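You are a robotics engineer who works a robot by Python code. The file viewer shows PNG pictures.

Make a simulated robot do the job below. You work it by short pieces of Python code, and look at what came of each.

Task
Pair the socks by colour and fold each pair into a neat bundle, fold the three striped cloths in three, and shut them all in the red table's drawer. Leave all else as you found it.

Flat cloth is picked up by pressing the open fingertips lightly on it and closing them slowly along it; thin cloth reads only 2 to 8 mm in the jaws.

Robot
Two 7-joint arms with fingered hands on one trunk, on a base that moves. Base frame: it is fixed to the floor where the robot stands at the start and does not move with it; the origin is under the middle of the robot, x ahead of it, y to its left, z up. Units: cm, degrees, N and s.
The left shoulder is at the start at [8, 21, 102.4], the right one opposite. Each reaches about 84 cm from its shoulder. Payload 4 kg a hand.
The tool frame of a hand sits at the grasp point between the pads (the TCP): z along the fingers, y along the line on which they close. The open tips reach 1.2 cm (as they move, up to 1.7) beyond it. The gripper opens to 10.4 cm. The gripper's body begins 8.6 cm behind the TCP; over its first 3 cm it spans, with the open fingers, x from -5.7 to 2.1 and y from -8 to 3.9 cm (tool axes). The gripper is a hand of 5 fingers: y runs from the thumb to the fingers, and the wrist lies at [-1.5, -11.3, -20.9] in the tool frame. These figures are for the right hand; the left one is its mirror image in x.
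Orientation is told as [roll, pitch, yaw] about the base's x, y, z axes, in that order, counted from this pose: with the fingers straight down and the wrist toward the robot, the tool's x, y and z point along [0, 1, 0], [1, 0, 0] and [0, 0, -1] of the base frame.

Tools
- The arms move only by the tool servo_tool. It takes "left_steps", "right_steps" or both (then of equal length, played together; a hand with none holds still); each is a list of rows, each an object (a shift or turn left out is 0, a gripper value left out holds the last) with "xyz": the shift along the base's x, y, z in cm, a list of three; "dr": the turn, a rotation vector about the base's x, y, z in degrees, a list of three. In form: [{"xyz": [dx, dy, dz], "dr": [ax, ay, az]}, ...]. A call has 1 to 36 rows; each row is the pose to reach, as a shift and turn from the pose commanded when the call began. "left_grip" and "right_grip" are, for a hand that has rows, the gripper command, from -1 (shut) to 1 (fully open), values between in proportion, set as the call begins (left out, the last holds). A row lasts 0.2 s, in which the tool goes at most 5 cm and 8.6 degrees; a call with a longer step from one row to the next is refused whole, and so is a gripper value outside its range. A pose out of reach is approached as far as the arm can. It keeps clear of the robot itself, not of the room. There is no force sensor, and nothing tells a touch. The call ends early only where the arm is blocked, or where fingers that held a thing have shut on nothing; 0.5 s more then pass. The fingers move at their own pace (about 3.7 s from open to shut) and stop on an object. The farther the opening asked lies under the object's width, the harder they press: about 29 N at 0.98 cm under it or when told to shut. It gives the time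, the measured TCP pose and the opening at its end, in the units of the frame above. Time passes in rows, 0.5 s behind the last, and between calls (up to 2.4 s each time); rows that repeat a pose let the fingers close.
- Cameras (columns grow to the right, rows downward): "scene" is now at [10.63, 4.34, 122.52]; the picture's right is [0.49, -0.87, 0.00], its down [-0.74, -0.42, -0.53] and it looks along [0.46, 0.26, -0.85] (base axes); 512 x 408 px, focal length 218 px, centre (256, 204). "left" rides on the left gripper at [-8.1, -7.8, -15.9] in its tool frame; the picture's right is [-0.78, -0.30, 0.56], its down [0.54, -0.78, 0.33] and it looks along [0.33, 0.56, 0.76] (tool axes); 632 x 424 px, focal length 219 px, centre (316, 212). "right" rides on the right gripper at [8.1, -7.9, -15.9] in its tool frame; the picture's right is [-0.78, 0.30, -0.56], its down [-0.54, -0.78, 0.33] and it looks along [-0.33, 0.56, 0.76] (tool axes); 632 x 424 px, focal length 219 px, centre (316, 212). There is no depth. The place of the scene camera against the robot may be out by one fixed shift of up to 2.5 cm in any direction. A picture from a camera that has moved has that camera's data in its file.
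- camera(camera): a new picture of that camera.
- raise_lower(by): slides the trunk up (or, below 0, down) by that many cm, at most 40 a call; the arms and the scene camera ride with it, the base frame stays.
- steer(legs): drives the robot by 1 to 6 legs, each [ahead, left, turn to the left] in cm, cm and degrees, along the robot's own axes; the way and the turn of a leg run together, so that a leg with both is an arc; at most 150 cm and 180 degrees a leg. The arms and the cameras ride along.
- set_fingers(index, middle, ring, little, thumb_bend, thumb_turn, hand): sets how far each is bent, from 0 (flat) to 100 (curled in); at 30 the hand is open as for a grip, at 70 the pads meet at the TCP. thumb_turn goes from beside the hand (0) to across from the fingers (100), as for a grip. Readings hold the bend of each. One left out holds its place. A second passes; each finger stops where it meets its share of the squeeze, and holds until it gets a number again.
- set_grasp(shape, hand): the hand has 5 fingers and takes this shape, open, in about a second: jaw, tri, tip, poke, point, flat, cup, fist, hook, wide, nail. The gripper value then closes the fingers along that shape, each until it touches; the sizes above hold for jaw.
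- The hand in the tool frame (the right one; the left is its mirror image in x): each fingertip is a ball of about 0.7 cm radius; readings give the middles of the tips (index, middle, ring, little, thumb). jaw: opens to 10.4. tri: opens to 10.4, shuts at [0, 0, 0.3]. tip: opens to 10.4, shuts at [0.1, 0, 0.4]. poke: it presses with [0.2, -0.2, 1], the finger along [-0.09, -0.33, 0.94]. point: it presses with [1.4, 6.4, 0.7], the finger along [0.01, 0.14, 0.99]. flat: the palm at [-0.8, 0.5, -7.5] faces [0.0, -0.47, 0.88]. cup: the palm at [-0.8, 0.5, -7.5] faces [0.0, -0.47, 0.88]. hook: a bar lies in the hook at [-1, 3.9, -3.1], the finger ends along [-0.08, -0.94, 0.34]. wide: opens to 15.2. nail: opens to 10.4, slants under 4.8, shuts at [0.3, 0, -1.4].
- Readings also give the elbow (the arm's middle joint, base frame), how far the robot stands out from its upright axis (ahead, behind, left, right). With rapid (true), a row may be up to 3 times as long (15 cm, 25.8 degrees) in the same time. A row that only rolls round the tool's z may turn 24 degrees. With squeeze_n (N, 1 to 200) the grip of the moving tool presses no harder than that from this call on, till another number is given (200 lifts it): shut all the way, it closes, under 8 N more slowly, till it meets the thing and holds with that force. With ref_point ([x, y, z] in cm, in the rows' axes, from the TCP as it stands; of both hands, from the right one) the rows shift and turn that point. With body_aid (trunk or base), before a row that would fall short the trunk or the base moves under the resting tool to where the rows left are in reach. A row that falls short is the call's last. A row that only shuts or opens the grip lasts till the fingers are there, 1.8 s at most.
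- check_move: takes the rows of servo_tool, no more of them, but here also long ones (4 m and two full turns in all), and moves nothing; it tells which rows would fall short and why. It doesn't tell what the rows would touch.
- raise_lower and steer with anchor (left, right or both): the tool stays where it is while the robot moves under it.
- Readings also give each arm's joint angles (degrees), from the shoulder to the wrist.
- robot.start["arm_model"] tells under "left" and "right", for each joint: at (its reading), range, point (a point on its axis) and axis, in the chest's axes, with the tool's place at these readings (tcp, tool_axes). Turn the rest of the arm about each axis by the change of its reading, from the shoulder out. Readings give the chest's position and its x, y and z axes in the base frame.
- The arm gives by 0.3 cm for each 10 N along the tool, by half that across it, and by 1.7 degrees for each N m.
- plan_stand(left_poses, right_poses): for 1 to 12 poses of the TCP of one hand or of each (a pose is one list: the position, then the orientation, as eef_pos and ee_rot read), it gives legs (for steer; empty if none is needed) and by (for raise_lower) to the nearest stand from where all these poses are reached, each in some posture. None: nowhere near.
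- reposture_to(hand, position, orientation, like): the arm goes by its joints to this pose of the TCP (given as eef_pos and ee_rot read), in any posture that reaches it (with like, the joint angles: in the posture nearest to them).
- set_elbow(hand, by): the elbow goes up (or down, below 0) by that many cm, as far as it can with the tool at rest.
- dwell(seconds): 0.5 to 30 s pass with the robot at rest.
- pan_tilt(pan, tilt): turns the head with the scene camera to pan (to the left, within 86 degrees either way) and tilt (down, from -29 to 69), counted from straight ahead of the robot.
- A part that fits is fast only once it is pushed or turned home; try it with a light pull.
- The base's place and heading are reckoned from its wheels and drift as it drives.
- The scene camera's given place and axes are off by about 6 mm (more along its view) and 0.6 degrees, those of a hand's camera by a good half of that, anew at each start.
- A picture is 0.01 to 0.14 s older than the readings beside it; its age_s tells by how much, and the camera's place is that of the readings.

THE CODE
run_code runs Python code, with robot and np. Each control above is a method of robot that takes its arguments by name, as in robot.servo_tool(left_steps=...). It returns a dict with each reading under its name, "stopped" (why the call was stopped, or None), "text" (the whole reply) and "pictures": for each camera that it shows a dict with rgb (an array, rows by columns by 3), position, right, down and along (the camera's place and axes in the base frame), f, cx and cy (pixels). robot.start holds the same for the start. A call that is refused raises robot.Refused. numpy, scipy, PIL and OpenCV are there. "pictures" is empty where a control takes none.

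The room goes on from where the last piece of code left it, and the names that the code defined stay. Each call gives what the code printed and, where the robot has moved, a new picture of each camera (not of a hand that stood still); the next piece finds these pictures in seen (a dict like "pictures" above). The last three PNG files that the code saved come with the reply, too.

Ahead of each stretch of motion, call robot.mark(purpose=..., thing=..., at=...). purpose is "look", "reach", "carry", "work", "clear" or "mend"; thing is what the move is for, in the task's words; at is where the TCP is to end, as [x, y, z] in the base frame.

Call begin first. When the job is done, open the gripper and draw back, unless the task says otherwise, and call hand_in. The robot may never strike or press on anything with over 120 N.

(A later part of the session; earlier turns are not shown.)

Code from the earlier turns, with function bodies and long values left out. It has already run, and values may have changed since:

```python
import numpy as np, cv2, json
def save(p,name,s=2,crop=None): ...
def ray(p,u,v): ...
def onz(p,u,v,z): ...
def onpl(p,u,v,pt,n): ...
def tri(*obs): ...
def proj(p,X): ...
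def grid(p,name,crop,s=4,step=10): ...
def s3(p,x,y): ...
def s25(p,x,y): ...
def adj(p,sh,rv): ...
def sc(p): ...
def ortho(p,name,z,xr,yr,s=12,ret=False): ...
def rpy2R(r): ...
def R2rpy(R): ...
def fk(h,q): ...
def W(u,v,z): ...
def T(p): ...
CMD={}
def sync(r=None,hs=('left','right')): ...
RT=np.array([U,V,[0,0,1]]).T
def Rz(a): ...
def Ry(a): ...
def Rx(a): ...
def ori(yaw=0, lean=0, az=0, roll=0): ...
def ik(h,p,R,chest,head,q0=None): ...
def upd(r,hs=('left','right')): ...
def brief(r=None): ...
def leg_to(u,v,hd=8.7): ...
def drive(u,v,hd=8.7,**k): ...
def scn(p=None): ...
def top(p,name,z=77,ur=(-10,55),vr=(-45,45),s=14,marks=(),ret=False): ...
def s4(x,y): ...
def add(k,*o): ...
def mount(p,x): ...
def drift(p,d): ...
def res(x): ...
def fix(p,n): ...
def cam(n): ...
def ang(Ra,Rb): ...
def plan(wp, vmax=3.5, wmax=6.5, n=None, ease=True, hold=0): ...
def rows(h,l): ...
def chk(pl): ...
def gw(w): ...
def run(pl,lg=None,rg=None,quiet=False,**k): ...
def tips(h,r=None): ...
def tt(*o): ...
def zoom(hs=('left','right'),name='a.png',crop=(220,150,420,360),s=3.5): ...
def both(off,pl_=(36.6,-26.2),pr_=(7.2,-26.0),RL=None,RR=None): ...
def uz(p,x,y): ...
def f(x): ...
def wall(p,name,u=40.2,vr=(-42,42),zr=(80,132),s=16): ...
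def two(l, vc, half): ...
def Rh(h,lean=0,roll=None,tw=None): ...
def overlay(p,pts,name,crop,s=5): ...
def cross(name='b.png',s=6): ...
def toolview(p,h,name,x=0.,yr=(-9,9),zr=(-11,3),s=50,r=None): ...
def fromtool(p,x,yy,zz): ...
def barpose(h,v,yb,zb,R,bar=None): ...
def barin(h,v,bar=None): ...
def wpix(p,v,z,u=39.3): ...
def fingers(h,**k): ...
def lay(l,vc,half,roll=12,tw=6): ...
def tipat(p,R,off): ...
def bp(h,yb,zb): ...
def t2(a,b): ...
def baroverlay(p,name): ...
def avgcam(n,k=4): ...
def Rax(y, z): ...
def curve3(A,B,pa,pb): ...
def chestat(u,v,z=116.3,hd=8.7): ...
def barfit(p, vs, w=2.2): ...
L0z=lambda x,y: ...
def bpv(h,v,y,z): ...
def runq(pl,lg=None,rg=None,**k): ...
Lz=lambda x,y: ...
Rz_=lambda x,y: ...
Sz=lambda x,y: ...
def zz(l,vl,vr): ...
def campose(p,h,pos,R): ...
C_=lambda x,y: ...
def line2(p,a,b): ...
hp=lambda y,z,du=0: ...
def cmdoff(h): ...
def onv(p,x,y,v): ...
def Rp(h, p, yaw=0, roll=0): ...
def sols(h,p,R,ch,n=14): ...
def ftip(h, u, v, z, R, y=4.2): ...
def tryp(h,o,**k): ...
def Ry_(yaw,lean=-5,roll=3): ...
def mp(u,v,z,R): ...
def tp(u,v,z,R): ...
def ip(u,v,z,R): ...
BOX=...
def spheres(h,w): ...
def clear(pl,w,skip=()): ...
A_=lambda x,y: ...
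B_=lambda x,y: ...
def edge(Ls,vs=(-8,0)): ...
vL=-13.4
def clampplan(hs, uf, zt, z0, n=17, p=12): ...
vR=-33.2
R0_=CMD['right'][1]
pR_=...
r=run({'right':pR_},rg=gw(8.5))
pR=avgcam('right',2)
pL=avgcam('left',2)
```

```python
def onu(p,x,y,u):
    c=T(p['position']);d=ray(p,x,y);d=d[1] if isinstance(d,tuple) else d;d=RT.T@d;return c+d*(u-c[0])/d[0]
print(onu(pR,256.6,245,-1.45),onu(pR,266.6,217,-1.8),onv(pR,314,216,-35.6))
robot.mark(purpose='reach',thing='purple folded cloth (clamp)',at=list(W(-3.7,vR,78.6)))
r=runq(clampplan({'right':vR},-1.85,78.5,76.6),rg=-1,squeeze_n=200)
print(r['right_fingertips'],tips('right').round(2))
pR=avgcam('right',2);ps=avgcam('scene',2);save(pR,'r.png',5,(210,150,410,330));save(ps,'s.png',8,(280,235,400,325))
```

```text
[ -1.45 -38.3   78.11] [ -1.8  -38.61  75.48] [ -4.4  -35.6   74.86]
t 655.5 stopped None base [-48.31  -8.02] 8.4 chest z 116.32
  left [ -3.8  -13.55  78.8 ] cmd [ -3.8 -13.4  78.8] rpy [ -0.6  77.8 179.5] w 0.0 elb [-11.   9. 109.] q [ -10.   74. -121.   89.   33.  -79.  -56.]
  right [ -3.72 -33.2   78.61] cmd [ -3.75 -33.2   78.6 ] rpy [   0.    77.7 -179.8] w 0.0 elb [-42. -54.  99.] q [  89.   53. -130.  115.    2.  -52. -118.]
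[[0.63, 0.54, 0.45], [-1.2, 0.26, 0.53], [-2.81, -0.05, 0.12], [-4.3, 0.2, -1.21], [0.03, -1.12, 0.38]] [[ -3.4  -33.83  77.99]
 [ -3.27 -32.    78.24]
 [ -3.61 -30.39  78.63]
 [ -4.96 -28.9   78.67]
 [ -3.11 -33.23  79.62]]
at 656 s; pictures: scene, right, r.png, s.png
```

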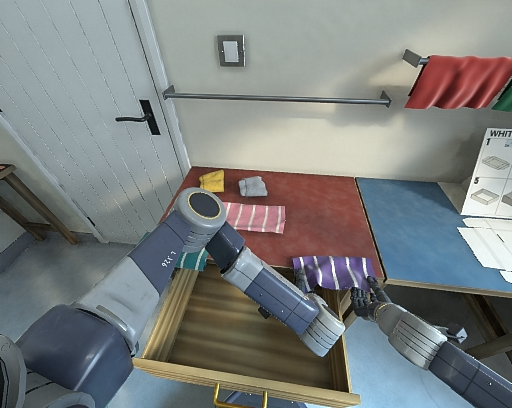

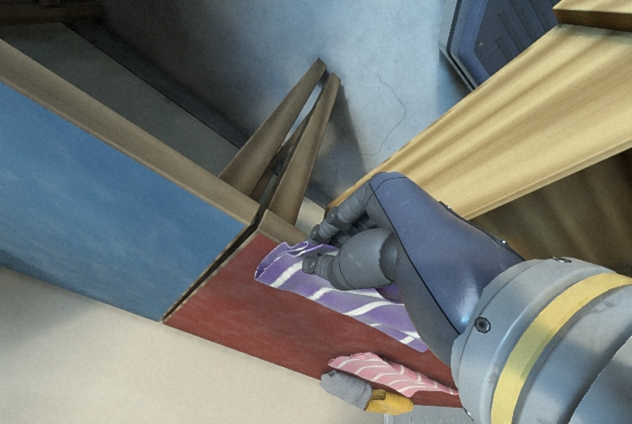

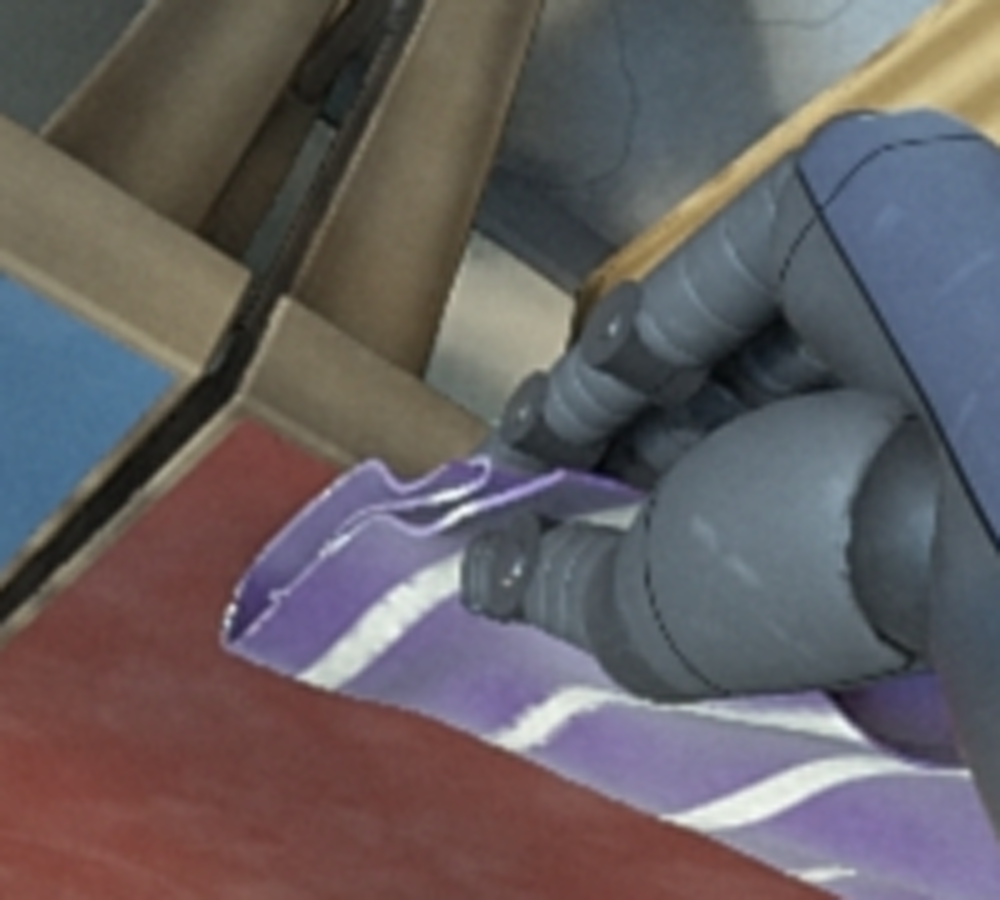

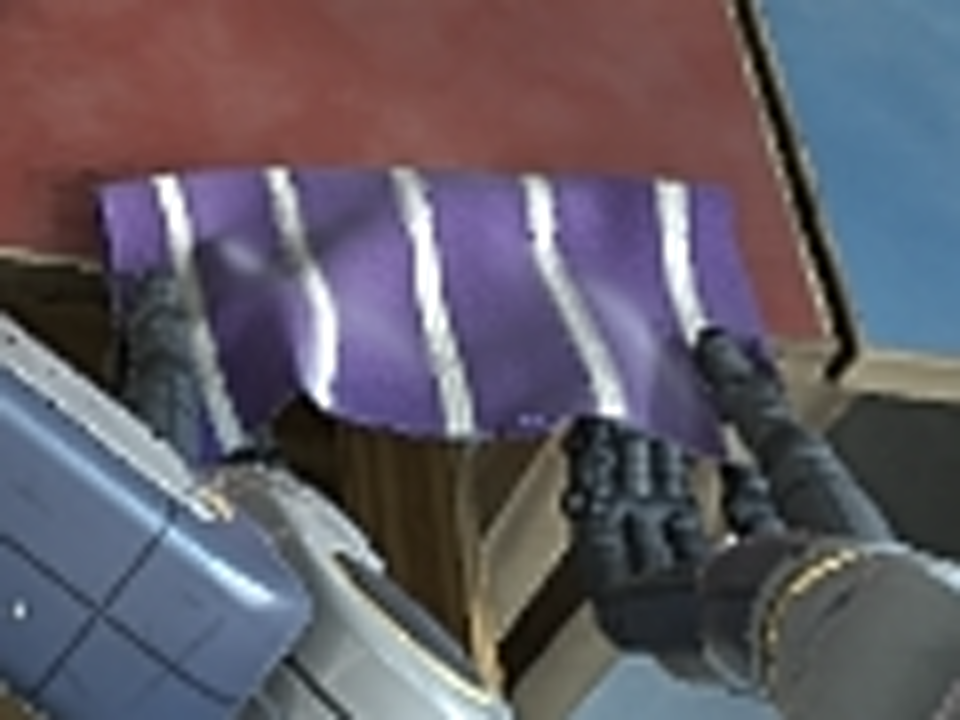

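```python
pL=avgcam('left',3);save(pL,'l.png',2.0);g=np.clip((np.asarray(pL['rgb'])/255.)**.6*255,0,255).astype(np.uint8);save(g,'l.png',2)
print('floor/right wall line',onv(pL,70,57,-24.7),onv(pL,200,165,-24.7))
print('floor/left wall',onv(pL,557,33,23.9))
print('back wall line at z58.6',T(onz(pL,340,190,58.6)),T(onz(pL,557,33,58.6)),T(onz(pL,70,57,58.6)))
print(onv(ps,325,285,-24.7),onv(ps,332,385,-24.7),onv(ps,196,272,23.9),onv(ps,168,358,23.9))
save(ps,'s.png',4,(125,250,375,408))
```

```text
floor/right wall line [-27.03 -24.7   57.53] [-11.36 -24.7   60.85]
floor/left wall [ 9.17 23.9  57.6 ]
back wall line at z58.6 [  9.26 -13.17  58.6 ] [ 8.34 23.   58.6 ] [-26.72 -24.06  58.6 ]
[  1.81 -24.7   63.06] [-25.6  -24.7   59.82] [ 2.75 23.9  59.78] [-25.13  23.9   58.12]
at 656 s; pictures: l.png, s.png
```

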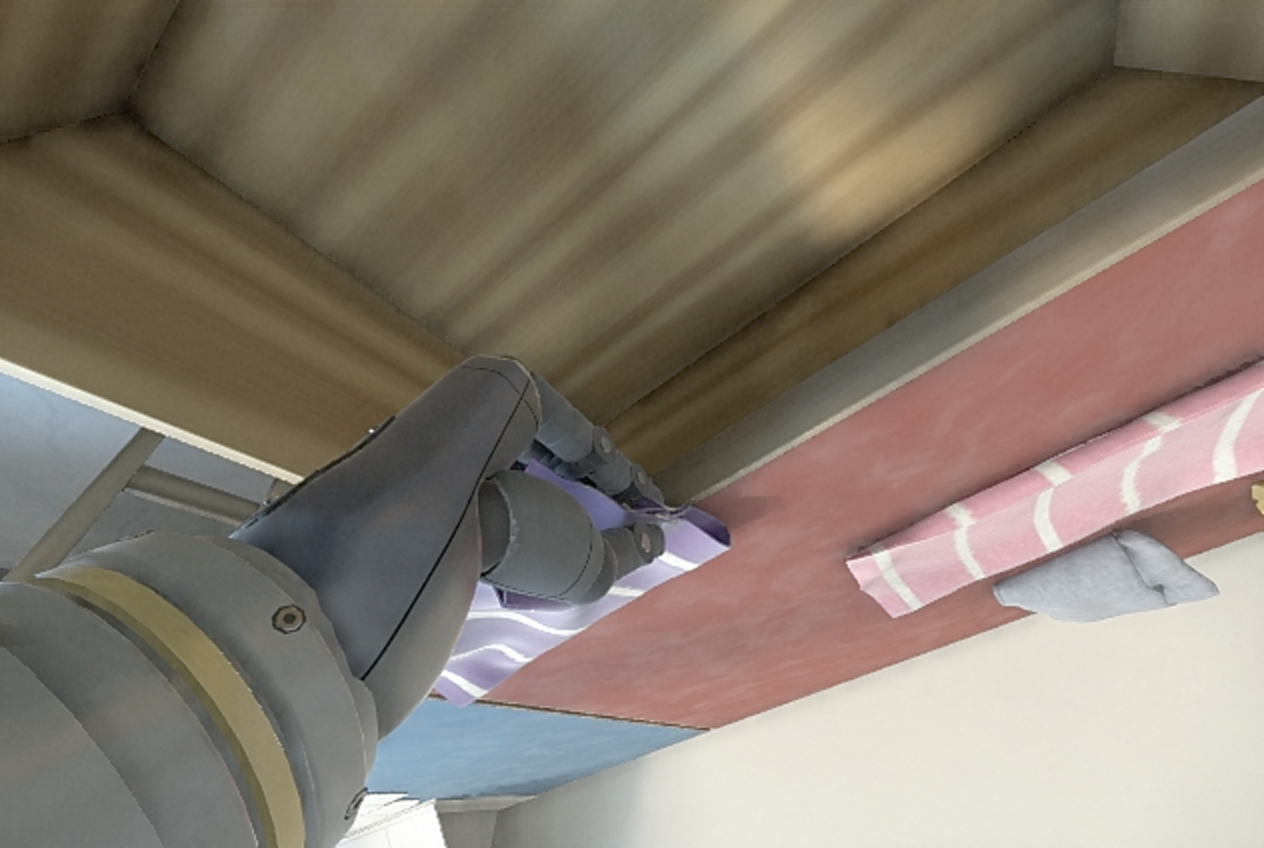

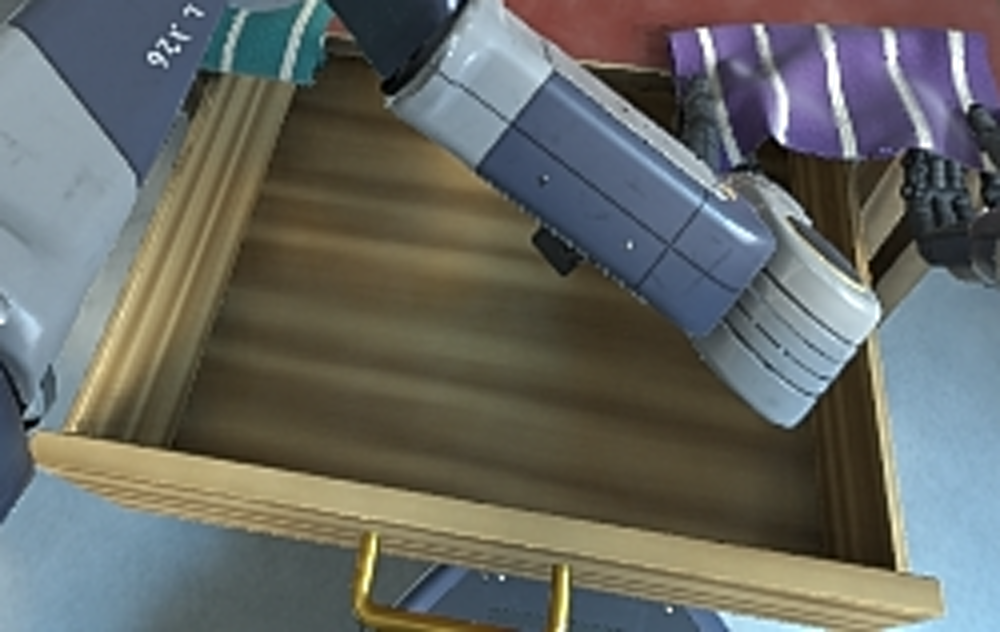

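```python
BOX['floor']=([-28.3,-25,56],[9,24,58.3]);BOX['back']=([8.7,-25,57],[10,24,74.3]);BOX['panel']=([-30.4,-26.9,56.8],[-28.2,26.2,75])
def pu(l,vl,vr,dzl=0,dul=0):
    # l: (u,dv,z,p[,k]) k scales the left hand's offsets
    return {'left':[((w[0]+dul*(w[4] if len(w)>4 else 1),vl+w[1],w[2]+dzl*(w[4] if len(w)>4 else 1)),Rp('left',w[3])) for w in l],'right':[((w[0],vr+w[1],w[2]),Rp('right',w[3])) for w in l]}
def both_try(wp,w=0,**k):
    pl=plan(wp,**k);c=robot.check_move(**{h+'_steps':rows(h,l) for h,l in pl.items()})
    print(len(next(iter(pl.values()))),[x[:260] for x in c['text'].split('\n') if 'fingertips' not in x]);clear(pl,w);return pl
robot.mark(purpose='carry',thing='purple folded cloth',at=list(W(-2,-10.3,62)))
pl=both_try(pu([(-6.5,1.5,83,18,.3),(-9,11,85.5,24),(-9,21.5,79,20),(-5.5,23,70.5,12)],vL+.1,vR,-1.6),vmax=2.0)
plx=both_try(pu([(-6.5,1.5,83,18,.3),(-9,11,85.5,24),(-9,21.5,79,20),(-5.5,23,70.5,12),(4.5,23,67.8,5),(-2.5,23,62,32)],vL+.1,vR,-1.6),vmax=3.0)
```

```text
21 ['every row is in reach']
{('left', 'top'): (1.6, 'row', 0, 'sph', 5), ('right', 'top'): (1.5, 'row', 0, 'sph', 5), 'hands': 5.6}
23 ['every row is in reach']
{('left', 'top'): (1.8, 'row', 0, 'sph', 5), ('left', 'floor'): (-0.2, 'row', 22, 'sph', 1), ('right', 'top'): (1.4, 'row', 16, 'sph', 23), ('right', 'floor'): (1.4, 'row', 22, 'sph', 1), 'hands': 5.6}
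at 656 s; pictures: scene
```

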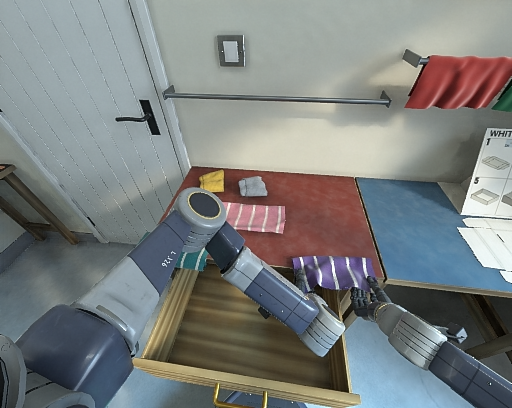

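```python
import inspect
print(BOX)
print({h:len(pl[h]) if isinstance(pl,dict) and h in pl else None for h in ('left','right')}, type(pl))
print(cmdoff('left'),cmdoff('right'))
```

```text
{'top': ([-1.9, -38.3, 75.6], [48, 37.5, 77.75]), 'blue': ([-1.2, -120, 75], [48, -39.3, 77.7]), 'wallL': ([-28.3, 23.9, 57], [12, 25, 74.3]), 'wallR': ([-28.3, -25.8, 57], [12, -24.7, 74.3]), 'panel': ([-30.4, -26.9, 56.8], [-28.2, 26.2, 75]), 'floor': ([-28.3, -25, 56], [9, 24, 58.3]), 'back': ([8.7, -25, 57], [10, 24, 74.3])}
{'left': 21, 'right': 21} <class 'dict'>
[[-0.05  0.11 -0.03]
 [-0.04  0.02  0.03]
 [ 0.03  0.11  0.03]
 [-0.01  0.11  0.01]
 [-0.    0.07 -0.09]] [[ 0.05  0.05 -0.09]
 [ 0.02  0.22 -0.04]
 [-0.03 -0.01 -0.03]
 [ 0.04  0.02  0.03]
 [-0.03  0.12 -0.12]]
at 656 s; pictures: scene
```

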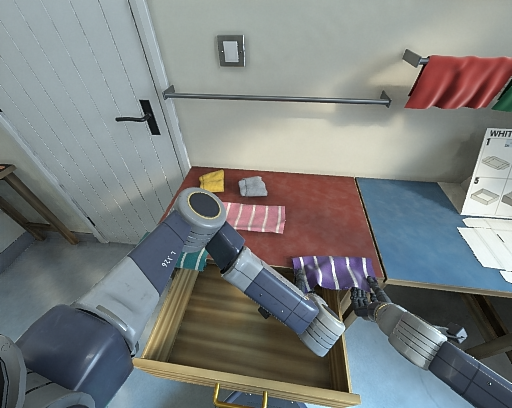

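```python
robot.mark(purpose="carry",thing="folded purple cloth",at=list(W(-5.5,vR+23,70.5)))
r=run(pl)
```

```text
t 660.8 stopped None base [-48.31  -8.02] 8.4 chest z 116.3
  left [-5.57  9.69 68.92] cmd [-5.5  9.7 68.9] rpy [   1.    77.6 -178.8] w 0.0 elb [-22.  32. 102.] q [  45.   59. -147.   98.  -10.  -62.  -61.]
  right [ -5.46 -10.14  70.54] cmd [ -5.5 -10.2  70.5] rpy [ -0.2  77.9 179.9] w 0.0 elb [-30. -38.  90.] q [  32.   26. -111.   89.  -17.  -73.  -93.]
at 661 s; pictures: scene, right, left
```

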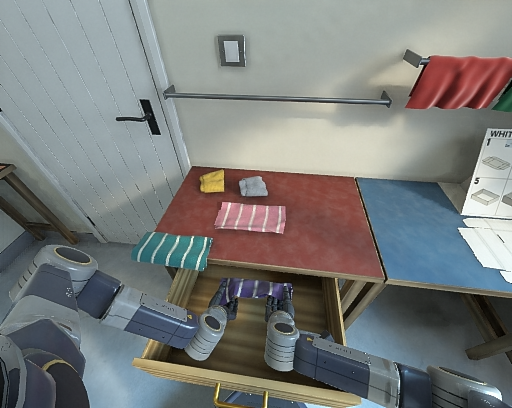

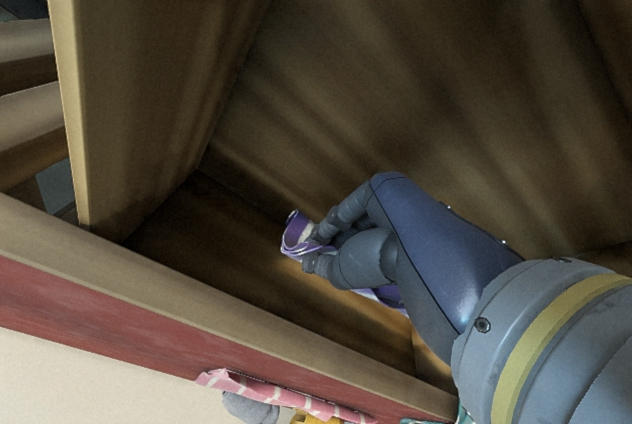

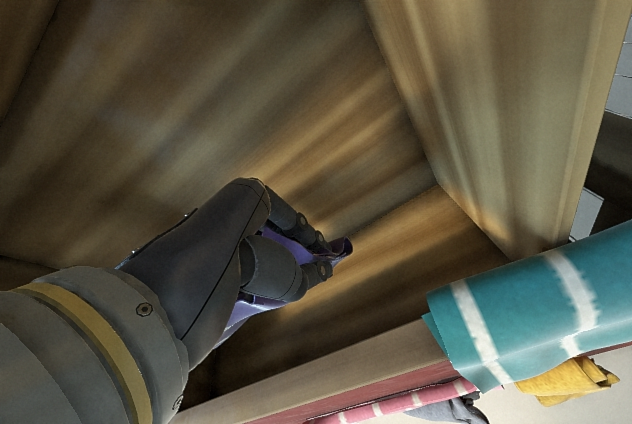

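```python
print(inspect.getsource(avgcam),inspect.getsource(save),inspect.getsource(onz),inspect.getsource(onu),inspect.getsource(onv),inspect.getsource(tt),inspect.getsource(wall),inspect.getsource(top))
ps=avgcam('scene',4);save(ps,'a.png',6,(190,250,330,345))
pr=avgcam('right',3);save(pr,'b.png',4,(240,160,460,340))
pL=avgcam('left',3);save(pL,'c.png',4,(180,180,400,360))
```

```text
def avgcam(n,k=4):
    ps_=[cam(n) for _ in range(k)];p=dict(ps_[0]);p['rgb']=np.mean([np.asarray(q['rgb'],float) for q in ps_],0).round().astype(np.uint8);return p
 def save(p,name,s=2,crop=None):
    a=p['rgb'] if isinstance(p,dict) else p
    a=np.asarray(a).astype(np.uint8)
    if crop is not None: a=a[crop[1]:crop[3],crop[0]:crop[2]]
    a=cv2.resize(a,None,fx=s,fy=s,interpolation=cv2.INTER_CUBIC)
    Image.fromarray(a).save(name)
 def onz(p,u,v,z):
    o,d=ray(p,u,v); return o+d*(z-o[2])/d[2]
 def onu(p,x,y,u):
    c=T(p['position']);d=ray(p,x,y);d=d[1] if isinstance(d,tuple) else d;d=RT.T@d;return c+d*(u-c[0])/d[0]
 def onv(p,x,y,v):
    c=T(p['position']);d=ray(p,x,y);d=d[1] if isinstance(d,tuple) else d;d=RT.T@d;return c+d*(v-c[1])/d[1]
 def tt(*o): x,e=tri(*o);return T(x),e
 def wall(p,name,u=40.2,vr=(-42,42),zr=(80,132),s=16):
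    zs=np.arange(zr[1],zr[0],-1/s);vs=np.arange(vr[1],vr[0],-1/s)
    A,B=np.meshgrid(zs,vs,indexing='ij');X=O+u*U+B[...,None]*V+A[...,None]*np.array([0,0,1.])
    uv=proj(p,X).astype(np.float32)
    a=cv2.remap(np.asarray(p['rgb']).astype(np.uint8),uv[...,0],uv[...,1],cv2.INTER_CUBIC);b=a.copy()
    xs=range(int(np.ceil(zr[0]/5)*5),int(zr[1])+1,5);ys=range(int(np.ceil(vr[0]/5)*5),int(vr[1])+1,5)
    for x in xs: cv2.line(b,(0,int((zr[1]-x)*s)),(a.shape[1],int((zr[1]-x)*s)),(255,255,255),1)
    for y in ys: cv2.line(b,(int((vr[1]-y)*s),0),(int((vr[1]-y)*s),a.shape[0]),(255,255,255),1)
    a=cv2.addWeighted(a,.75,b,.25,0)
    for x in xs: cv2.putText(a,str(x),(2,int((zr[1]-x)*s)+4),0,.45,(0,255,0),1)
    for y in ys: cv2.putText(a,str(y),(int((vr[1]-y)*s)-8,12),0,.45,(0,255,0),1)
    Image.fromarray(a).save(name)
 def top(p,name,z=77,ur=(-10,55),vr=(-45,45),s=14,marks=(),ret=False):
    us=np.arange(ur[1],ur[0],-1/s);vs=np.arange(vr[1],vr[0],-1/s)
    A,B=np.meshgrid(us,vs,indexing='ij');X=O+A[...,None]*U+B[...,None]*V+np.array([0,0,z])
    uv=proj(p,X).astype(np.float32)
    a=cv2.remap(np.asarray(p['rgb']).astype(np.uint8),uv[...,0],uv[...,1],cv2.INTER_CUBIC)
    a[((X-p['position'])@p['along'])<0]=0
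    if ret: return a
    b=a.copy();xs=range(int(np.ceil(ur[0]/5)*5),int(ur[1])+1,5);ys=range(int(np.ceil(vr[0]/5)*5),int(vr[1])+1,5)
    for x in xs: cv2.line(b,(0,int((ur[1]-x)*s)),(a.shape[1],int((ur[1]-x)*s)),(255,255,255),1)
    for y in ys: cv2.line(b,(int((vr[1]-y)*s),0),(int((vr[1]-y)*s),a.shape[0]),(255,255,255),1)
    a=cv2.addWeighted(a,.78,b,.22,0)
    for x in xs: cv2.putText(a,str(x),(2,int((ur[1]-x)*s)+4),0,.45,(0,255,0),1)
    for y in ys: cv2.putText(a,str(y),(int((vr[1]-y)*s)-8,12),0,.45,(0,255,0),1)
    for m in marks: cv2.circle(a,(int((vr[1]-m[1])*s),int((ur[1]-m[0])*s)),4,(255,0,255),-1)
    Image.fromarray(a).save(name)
at 661 s; pictures: a.png, b.png, c.png
```

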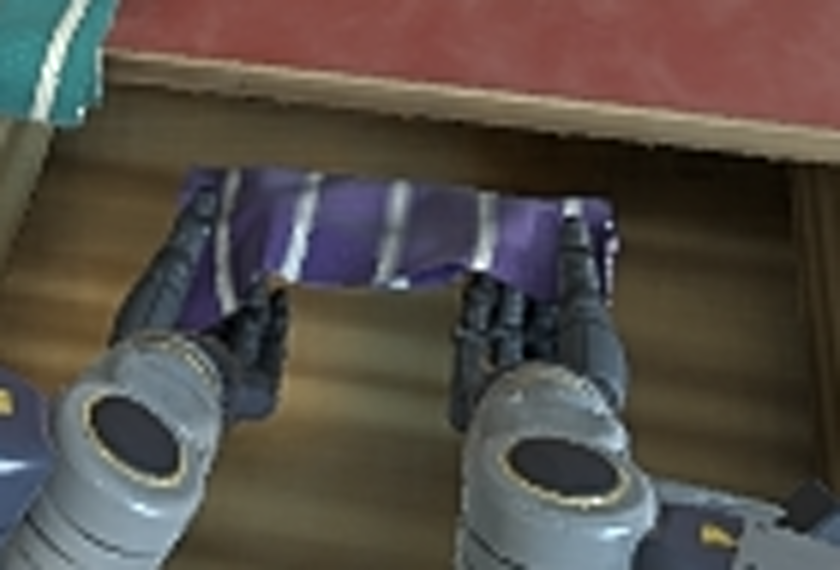

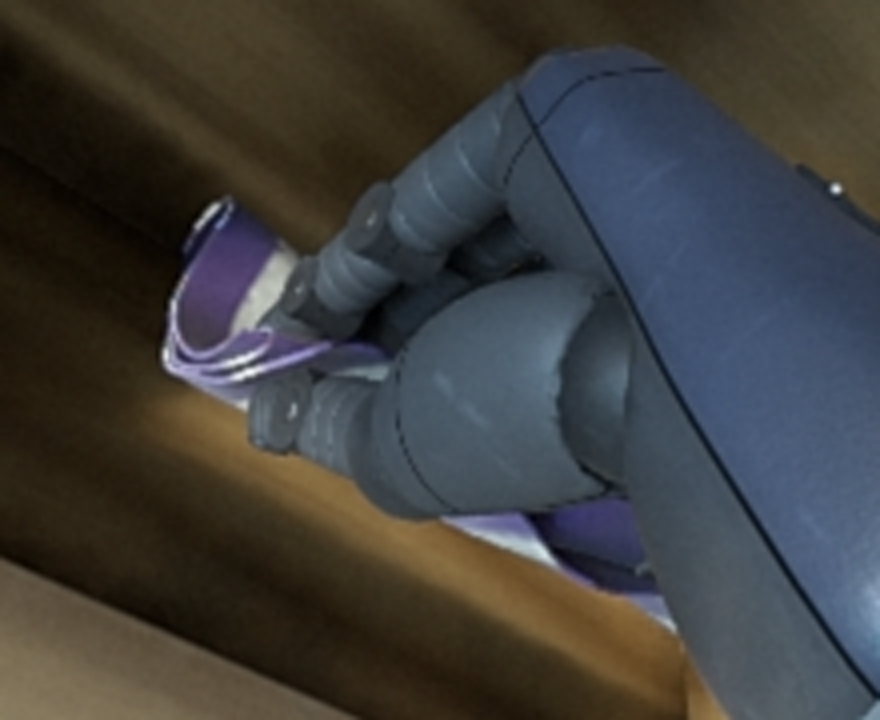

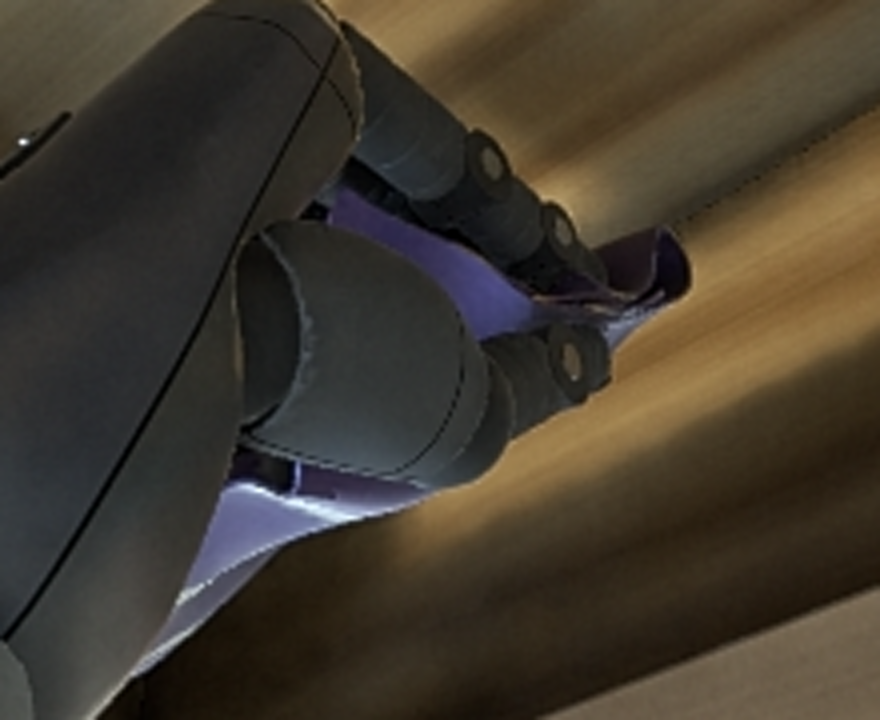

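```python
def pt(x,y,s,x0,y0): return (x0+(x+.5)/s-.5,y0+(y+.5)/s-.5)
for v in (-11.5,-12.4,-13.2):
    print(v,[onv(pr,*pt(x,y,4,240,160),v).round(1) for x,y in [(225,200),(190,255),(165,350),(215,390),(330,345),(290,245)]])
for v in (11.2,12,12.8):
    print(v,[onv(pL,*pt(x,y,4,180,180),v).round(1) for x,y in [(665,228),(690,280),(620,320),(535,297),(330,200),(600,260)]])
print(tips('left').round(1),tips('right').round(1))
print(T(pr['position']),T(pL['position']))
print([onz(ps,*pt(x,y,6,190,250),70) for x,y in [(190,170),(612,203)]], [T(onz(ps,*pt(x,y,6,190,250),70)).round(1) for x,y in [(190,170),(612,203),(400,290),(190,328)]])
```

```text
-11.5 [array([ -0.2, -11.5,  61.9]), array([  1.2, -11.5,  63.5]), array([  0.4, -11.5,  67.6]), array([ -3.6, -11.5,  70.7]), array([ -8.1, -11.5,  71.6]), array([ -5.4, -11.5,  67.3])]
-12.4 [array([ -2.6, -12.4,  64.3]), array([ -1.4, -12.4,  65.7]), array([ -2.1, -12.4,  69.4]), array([ -5.6, -12.4,  72.1]), array([ -9.5, -12.4,  72.8]), array([ -7.2, -12.4,  69.1])]
-13.2 [array([ -4.7, -13.2,  66.5]), array([ -3.7, -13.2,  67.7]), array([ -4.3, -13.2,  70.9]), array([ -7.4, -13.2,  73.3]), array([-10.8, -13.2,  73.9]), array([ -8.7, -13.2,  70.6])]
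11.2 [array([-1. , 11.2, 65.7]), array([-0.4, 11.2, 67.2]), array([-5.2, 11.2, 70.5]), array([-8.3, 11.2, 71.4]), array([-13.1,  11.2,  71.9]), array([-5.4, 11.2, 69.1])]
12 [array([-3.1, 12. , 67.4]), array([-2.6, 12. , 68.7]), array([-6.8, 12. , 71.7]), array([-9.6, 12. , 72.4]), array([-13.8,  12. ,  72.9]), array([-7. , 12. , 70.4])]
12.8 [array([-5.2, 12.8, 69.1]), array([-4.8, 12.8, 70.3]), array([-8.5, 12.8, 72.8]), array([-10.9,  12.8,  73.4]), array([-14.6,  12.8,  73.9]), array([-8.6, 12.8, 71.7])]
[[-5.3 10.4 68.5]
 [-5.1  8.6 68.7]
 [-5.6  6.9 68.9]
 [-7.6  5.4 65.2]
 [-5.   9.8 70.2]] [[ -5.1 -10.8  69.8]
 [ -4.9  -9.   70. ]
 [ -5.3  -7.3  70.6]
 [ -6.7  -5.8  70.6]
 [ -4.9 -10.1  71.5]]
[-19.4  -18.65  81.42] [-19.37  18.07  80.26]
[array([40.21, 35.64, 70.  ]), array([44.64, 12.83, 70.  ])] [array([-3.3, 11.1, 70. ]), array([ -2.4, -12.1,  70. ]), array([-8.5, -1.3, 70. ]), array([-11.7,   9. ,  70. ])]
at 661 s; pictures: none, as the robot has not moved
```

```python
vl_,vr_=9.7,-10.2
def pw(l,r_,vl,vr):
    return {'left':[((u,vl,z),Rp('left',p)) for u,z,p in l],'right':[((u,vr,z),Rp('right',p)) for u,z,p in r_]}
wp=pw([(-0.5,67.6,10),(2.2,64.6,12),(1.7,63.4,22),(-0.4,62.6,34)],[(-0.5,69.2,10),(2.2,66.2,12),(1.0,64,22),(-1.8,62.2,34)],vl_,vr_)
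pl=both_try(wp,0,vmax=1.6,wmax=3.5)
```

```text
15 ['every row is in reach']
{('left', 'floor'): (2.1, 'row', 14, 'sph', 1), ('right', 'top'): (2.1, 'row', 4, 'sph', 22), ('right', 'floor'): (1.7, 'row', 14, 'sph', 1), 'hands': 5.7}
at 661 s; pictures: scene
```

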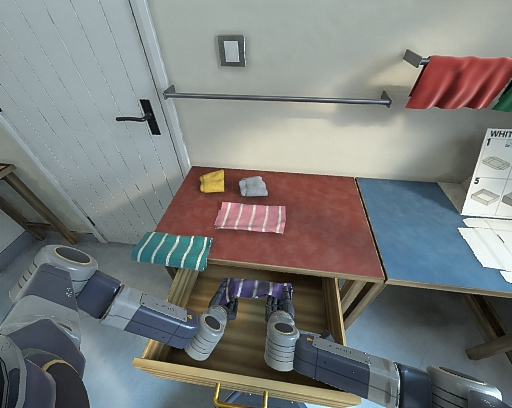

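```python
robot.mark(purpose="carry",thing="folded purple cloth",at=list(W(-1.8,vr_,62.2)))
r=run(pl)
ps=avgcam('scene',4);save(ps,'a.png',6,(190,250,330,345))
pr=avgcam('right',3);save(pr,'b.png',4,(220,160,460,360))
pL=avgcam('left',3);save(pL,'c.png',4,(180,180,420,380))
```

```text
t 664.5 stopped None base [-48.31  -8.02] 8.4 chest z 116.33
  left [-0.43  9.64 62.61] cmd [-0.4  9.7 62.6] rpy [   0.3   55.9 -179.8] w 0.0 elb [-20.  30. 102.] q [  37.   60. -130.   79.   34.  -44.  -98.]
  right [ -1.76 -10.27  62.24] cmd [ -1.8 -10.2  62.2] rpy [   0.1   55.9 -179.9] w 0.0 elb [-25. -35.  91.] q [  14.   33.  -90.   68.   16.  -64. -110.]
at 665 s; pictures: scene, right, left, a.png, b.png, c.png
```

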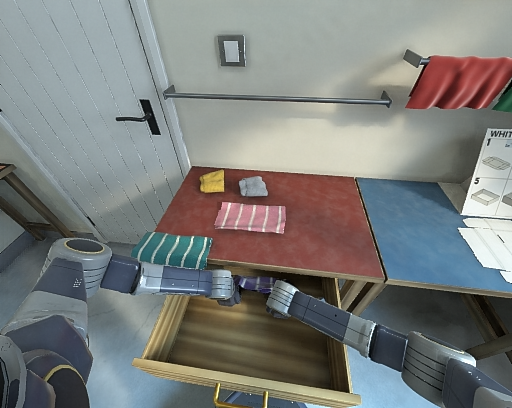

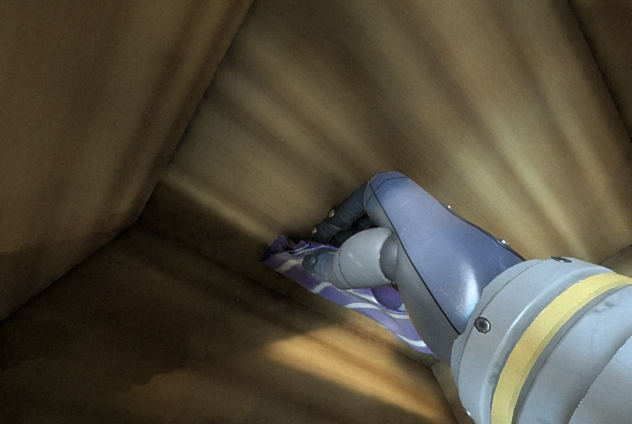

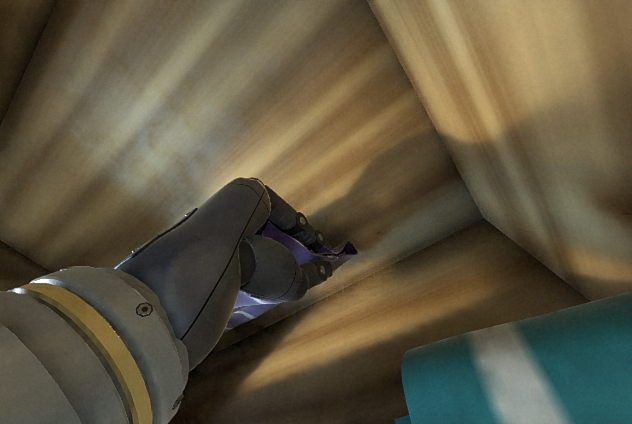

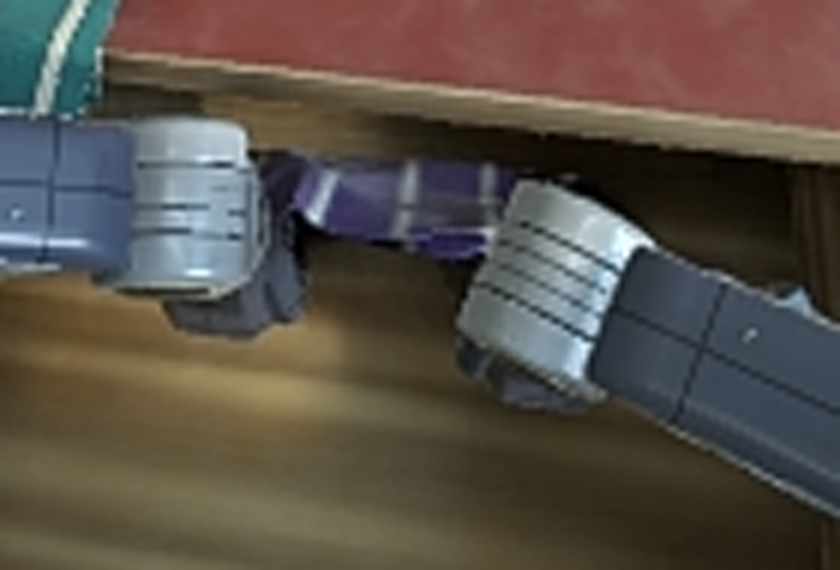

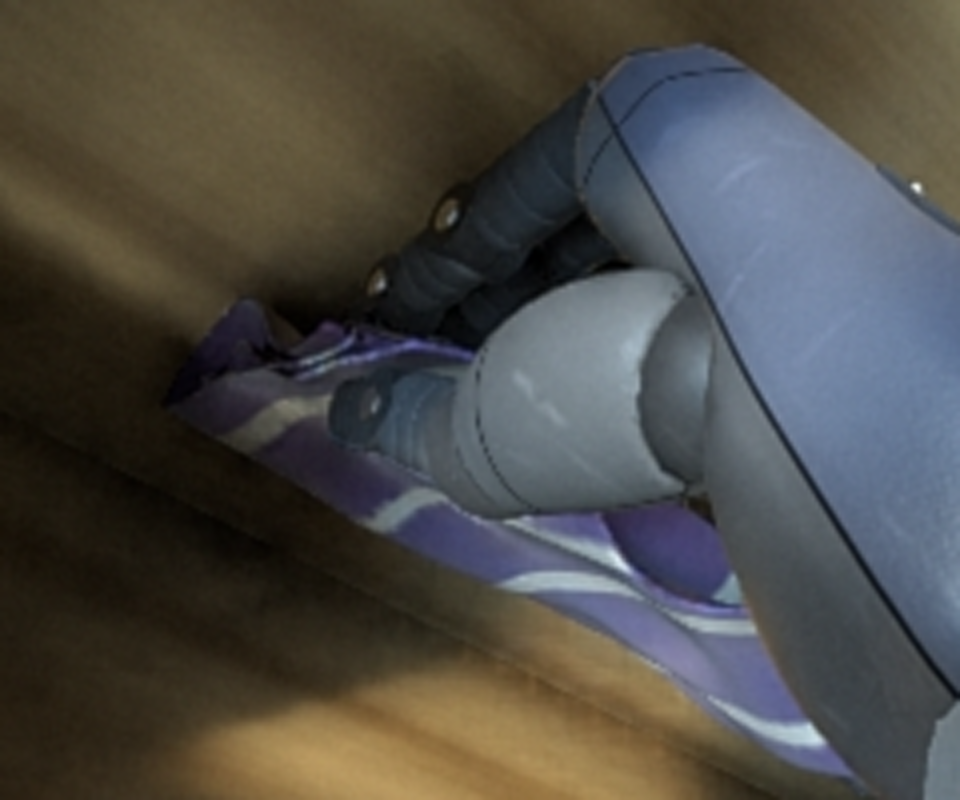

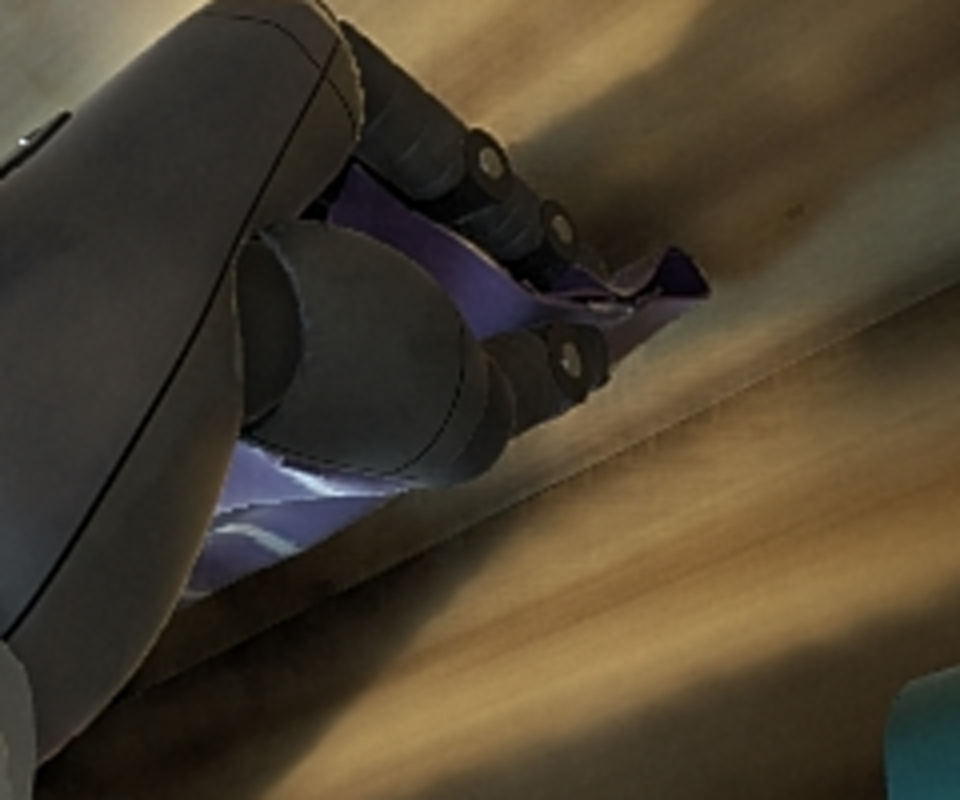

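```python
for v in (-11.5,-12.2,-13):
    print(v,[onv(pr,*pt(x,y,4,220,160),v).round(1) for x,y in [(165,402),(245,298),(280,345),(330,323),(470,355)]])
for z in (58.4,60,61.5):
    print(z,[T(onz(pr,*pt(x,y,4,220,160),z)).round(1) for x,y in [(165,402),(245,298),(375,530),(505,590),(710,705),(860,790)]])
for v in (10.5,11.2,12):
    print(v,[onv(pL,*pt(x,y,4,180,180),v).round(1) for x,y in [(710,293),(670,247),(630,295),(535,295),(358,163)]])
for z in (58.8,60,61.5):
    print(z,[T(onz(pL,*pt(x,y,4,180,180),z)).round(1) for x,y in [(710,293),(670,247),(400,495),(295,553),(185,598)]])
for z in (58.4,60,61.5):
    print(z,[T(onz(ps,*pt(x,y,6,190,250),z)).round(1) for x,y in [(290,152),(412,158),(490,165),(570,176)]])
print(tt((pr,*pt(505,590,4,220,160)),(ps,*pt(412,158,6,190,250))),tt((pr,*pt(375,530,4,220,160)),(ps,*pt(490,165,6,190,250))))
```

```text
-11.5 [array([  7.8, -11.5,  54.3]), array([  3.3, -11.5,  53.6]), array([  1. , -11.5,  58.7]), array([ -1.2, -11.5,  60.2]), array([ -5. , -11.5,  65.7])]
-12.2 [array([  6. , -12.2,  56.5]), array([  1.9, -12.2,  55.9]), array([ -0.2, -12.2,  60.5]), array([ -2.1, -12.2,  61.9]), array([ -5.6, -12.2,  66.8])]
-13 [array([  4. , -13. ,  59.1]), array([  0.4, -13. ,  58.5]), array([ -1.4, -13. ,  62.6]), array([ -3.1, -13. ,  63.8]), array([ -6.2, -13. ,  68.1])]
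58.4 [array([  4.5, -12.8,  58.4]), array([  0.5, -13. ,  58.4]), array([ 5. , -5.1, 58.4]), array([ 4.7,  0. , 58.4]), array([ 4.9, 10.3, 58.4]), array([ 5.1, 19.6, 58.4])]
60 [array([  3.3, -13.3,  60. ]), array([ -0.4, -13.4,  60. ]), array([ 3.7, -6.2, 60. ]), array([ 3.4, -1.6, 60. ]), array([ 3.6,  7.8, 60. ]), array([ 3.8, 16.4, 60. ])]
61.5 [array([  2.1, -13.8,  61.5]), array([ -1.3, -13.9,  61.5]), array([ 2.5, -7.3, 61.5]), array([ 2.2, -3. , 61.5]), array([ 2.4,  5.6, 61.5]), array([ 2.6, 13.4, 61.5])]
10.5 [array([ 6. , 10.5, 56.8]), array([ 3.9, 10.5, 56.8]), array([ 1.8, 10.5, 61.3]), array([-1.4, 10.5, 64.7]), array([-6. , 10.5, 65.9])]
11.2 [array([ 4.6, 11.2, 58.8]), array([ 2.7, 11.2, 58.8]), array([ 0.8, 11.2, 62.9]), array([-2.1, 11.2, 65.9]), array([-6.3, 11.2, 67. ])]
12 [array([ 3. , 12. , 61.1]), array([ 1.3, 12. , 61.1]), array([-0.4, 12. , 64.7]), array([-3. , 12. , 67.4]), array([-6.6, 12. , 68.3])]
58.8 [array([ 4.6, 11.2, 58.8]), array([ 2.7, 11.2, 58.8]), array([ 5.6, -1.4, 58.8]), array([ 5.6, -6.5, 58.8]), array([  5. , -11.7,  58.8])]
60 [array([ 3.7, 11.6, 60. ]), array([ 2. , 11.6, 60. ]), array([ 4.7, -0.2, 60. ]), array([ 4.7, -5. , 60. ]), array([ 4.2, -9.9, 60. ])]
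61.5 [array([ 2.7, 12.2, 61.5]), array([ 1.1, 12.1, 61.5]), array([ 3.5,  1.3, 61.5]), array([ 3.6, -3.1, 61.5]), array([ 3.1, -7.6, 61.5])]
58.4 [array([ 4.2,  7.7, 58.4]), array([ 4.8, -0.3, 58.4]), array([ 4.9, -5.4, 58.4]), array([  4.8, -10.5,  58.4])]
60 [array([ 3.4,  7.4, 60. ]), array([ 4. , -0.4, 60. ]), array([ 4.1, -5.4, 60. ]), array([  4. , -10.4,  60. ])]
61.5 [array([ 2.7,  7.2, 61.5]), array([ 3.2, -0.5, 61.5]), array([ 3.3, -5.4, 61.5]), array([  3.2, -10.4,  61.5])]
(array([ 4.54, -0.3 , 58.72]), [0.07, 0.07]) (array([ 4.69, -5.37, 58.81]), [0.0, 0.0])
at 665 s; pictures: none, as the robot has not moved
```

```python
wp=pw([(-2.2,62.3,40)],[(-3.9,61.7,40)],vl_,vr_)
pl=both_try(wp,0,vmax=1.0,wmax=3)
r=run(pl)
ps=avgcam('scene',4);save(ps,'a.png',6,(190,250,330,345))
pr=avgcam('right',3);save(pr,'b.png',4,(220,160,460,360))
pL=avgcam('left',3);save(pL,'c.png',4,(180,180,420,380))
```

```text
5 ['every row is in reach']
{('left', 'floor'): (2.0, 'row', 4, 'sph', 1), ('right', 'floor'): (1.4, 'row', 4, 'sph', 1), 'hands': 5.8}
t 666.0 stopped None base [-48.31  -8.02] 8.4 chest z 116.33
  left [-2.18  9.69 62.32] cmd [-2.2  9.7 62.3] rpy [   0.2   50.1 -179.9] w 0.0 elb [-19.  30. 103.] q [  36.   62. -131.   80.   44.  -45. -103.]
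  right [ -3.9  -10.21  61.72] cmd [ -3.9 -10.2  61.7] rpy [   0.1   49.8 -179.9] w 0.0 elb [-25. -35.  91.] q [  14.   33.  -89.   69.   22.  -68. -114.]
at 666 s; pictures: scene, right, left, a.png, b.png, c.png
```

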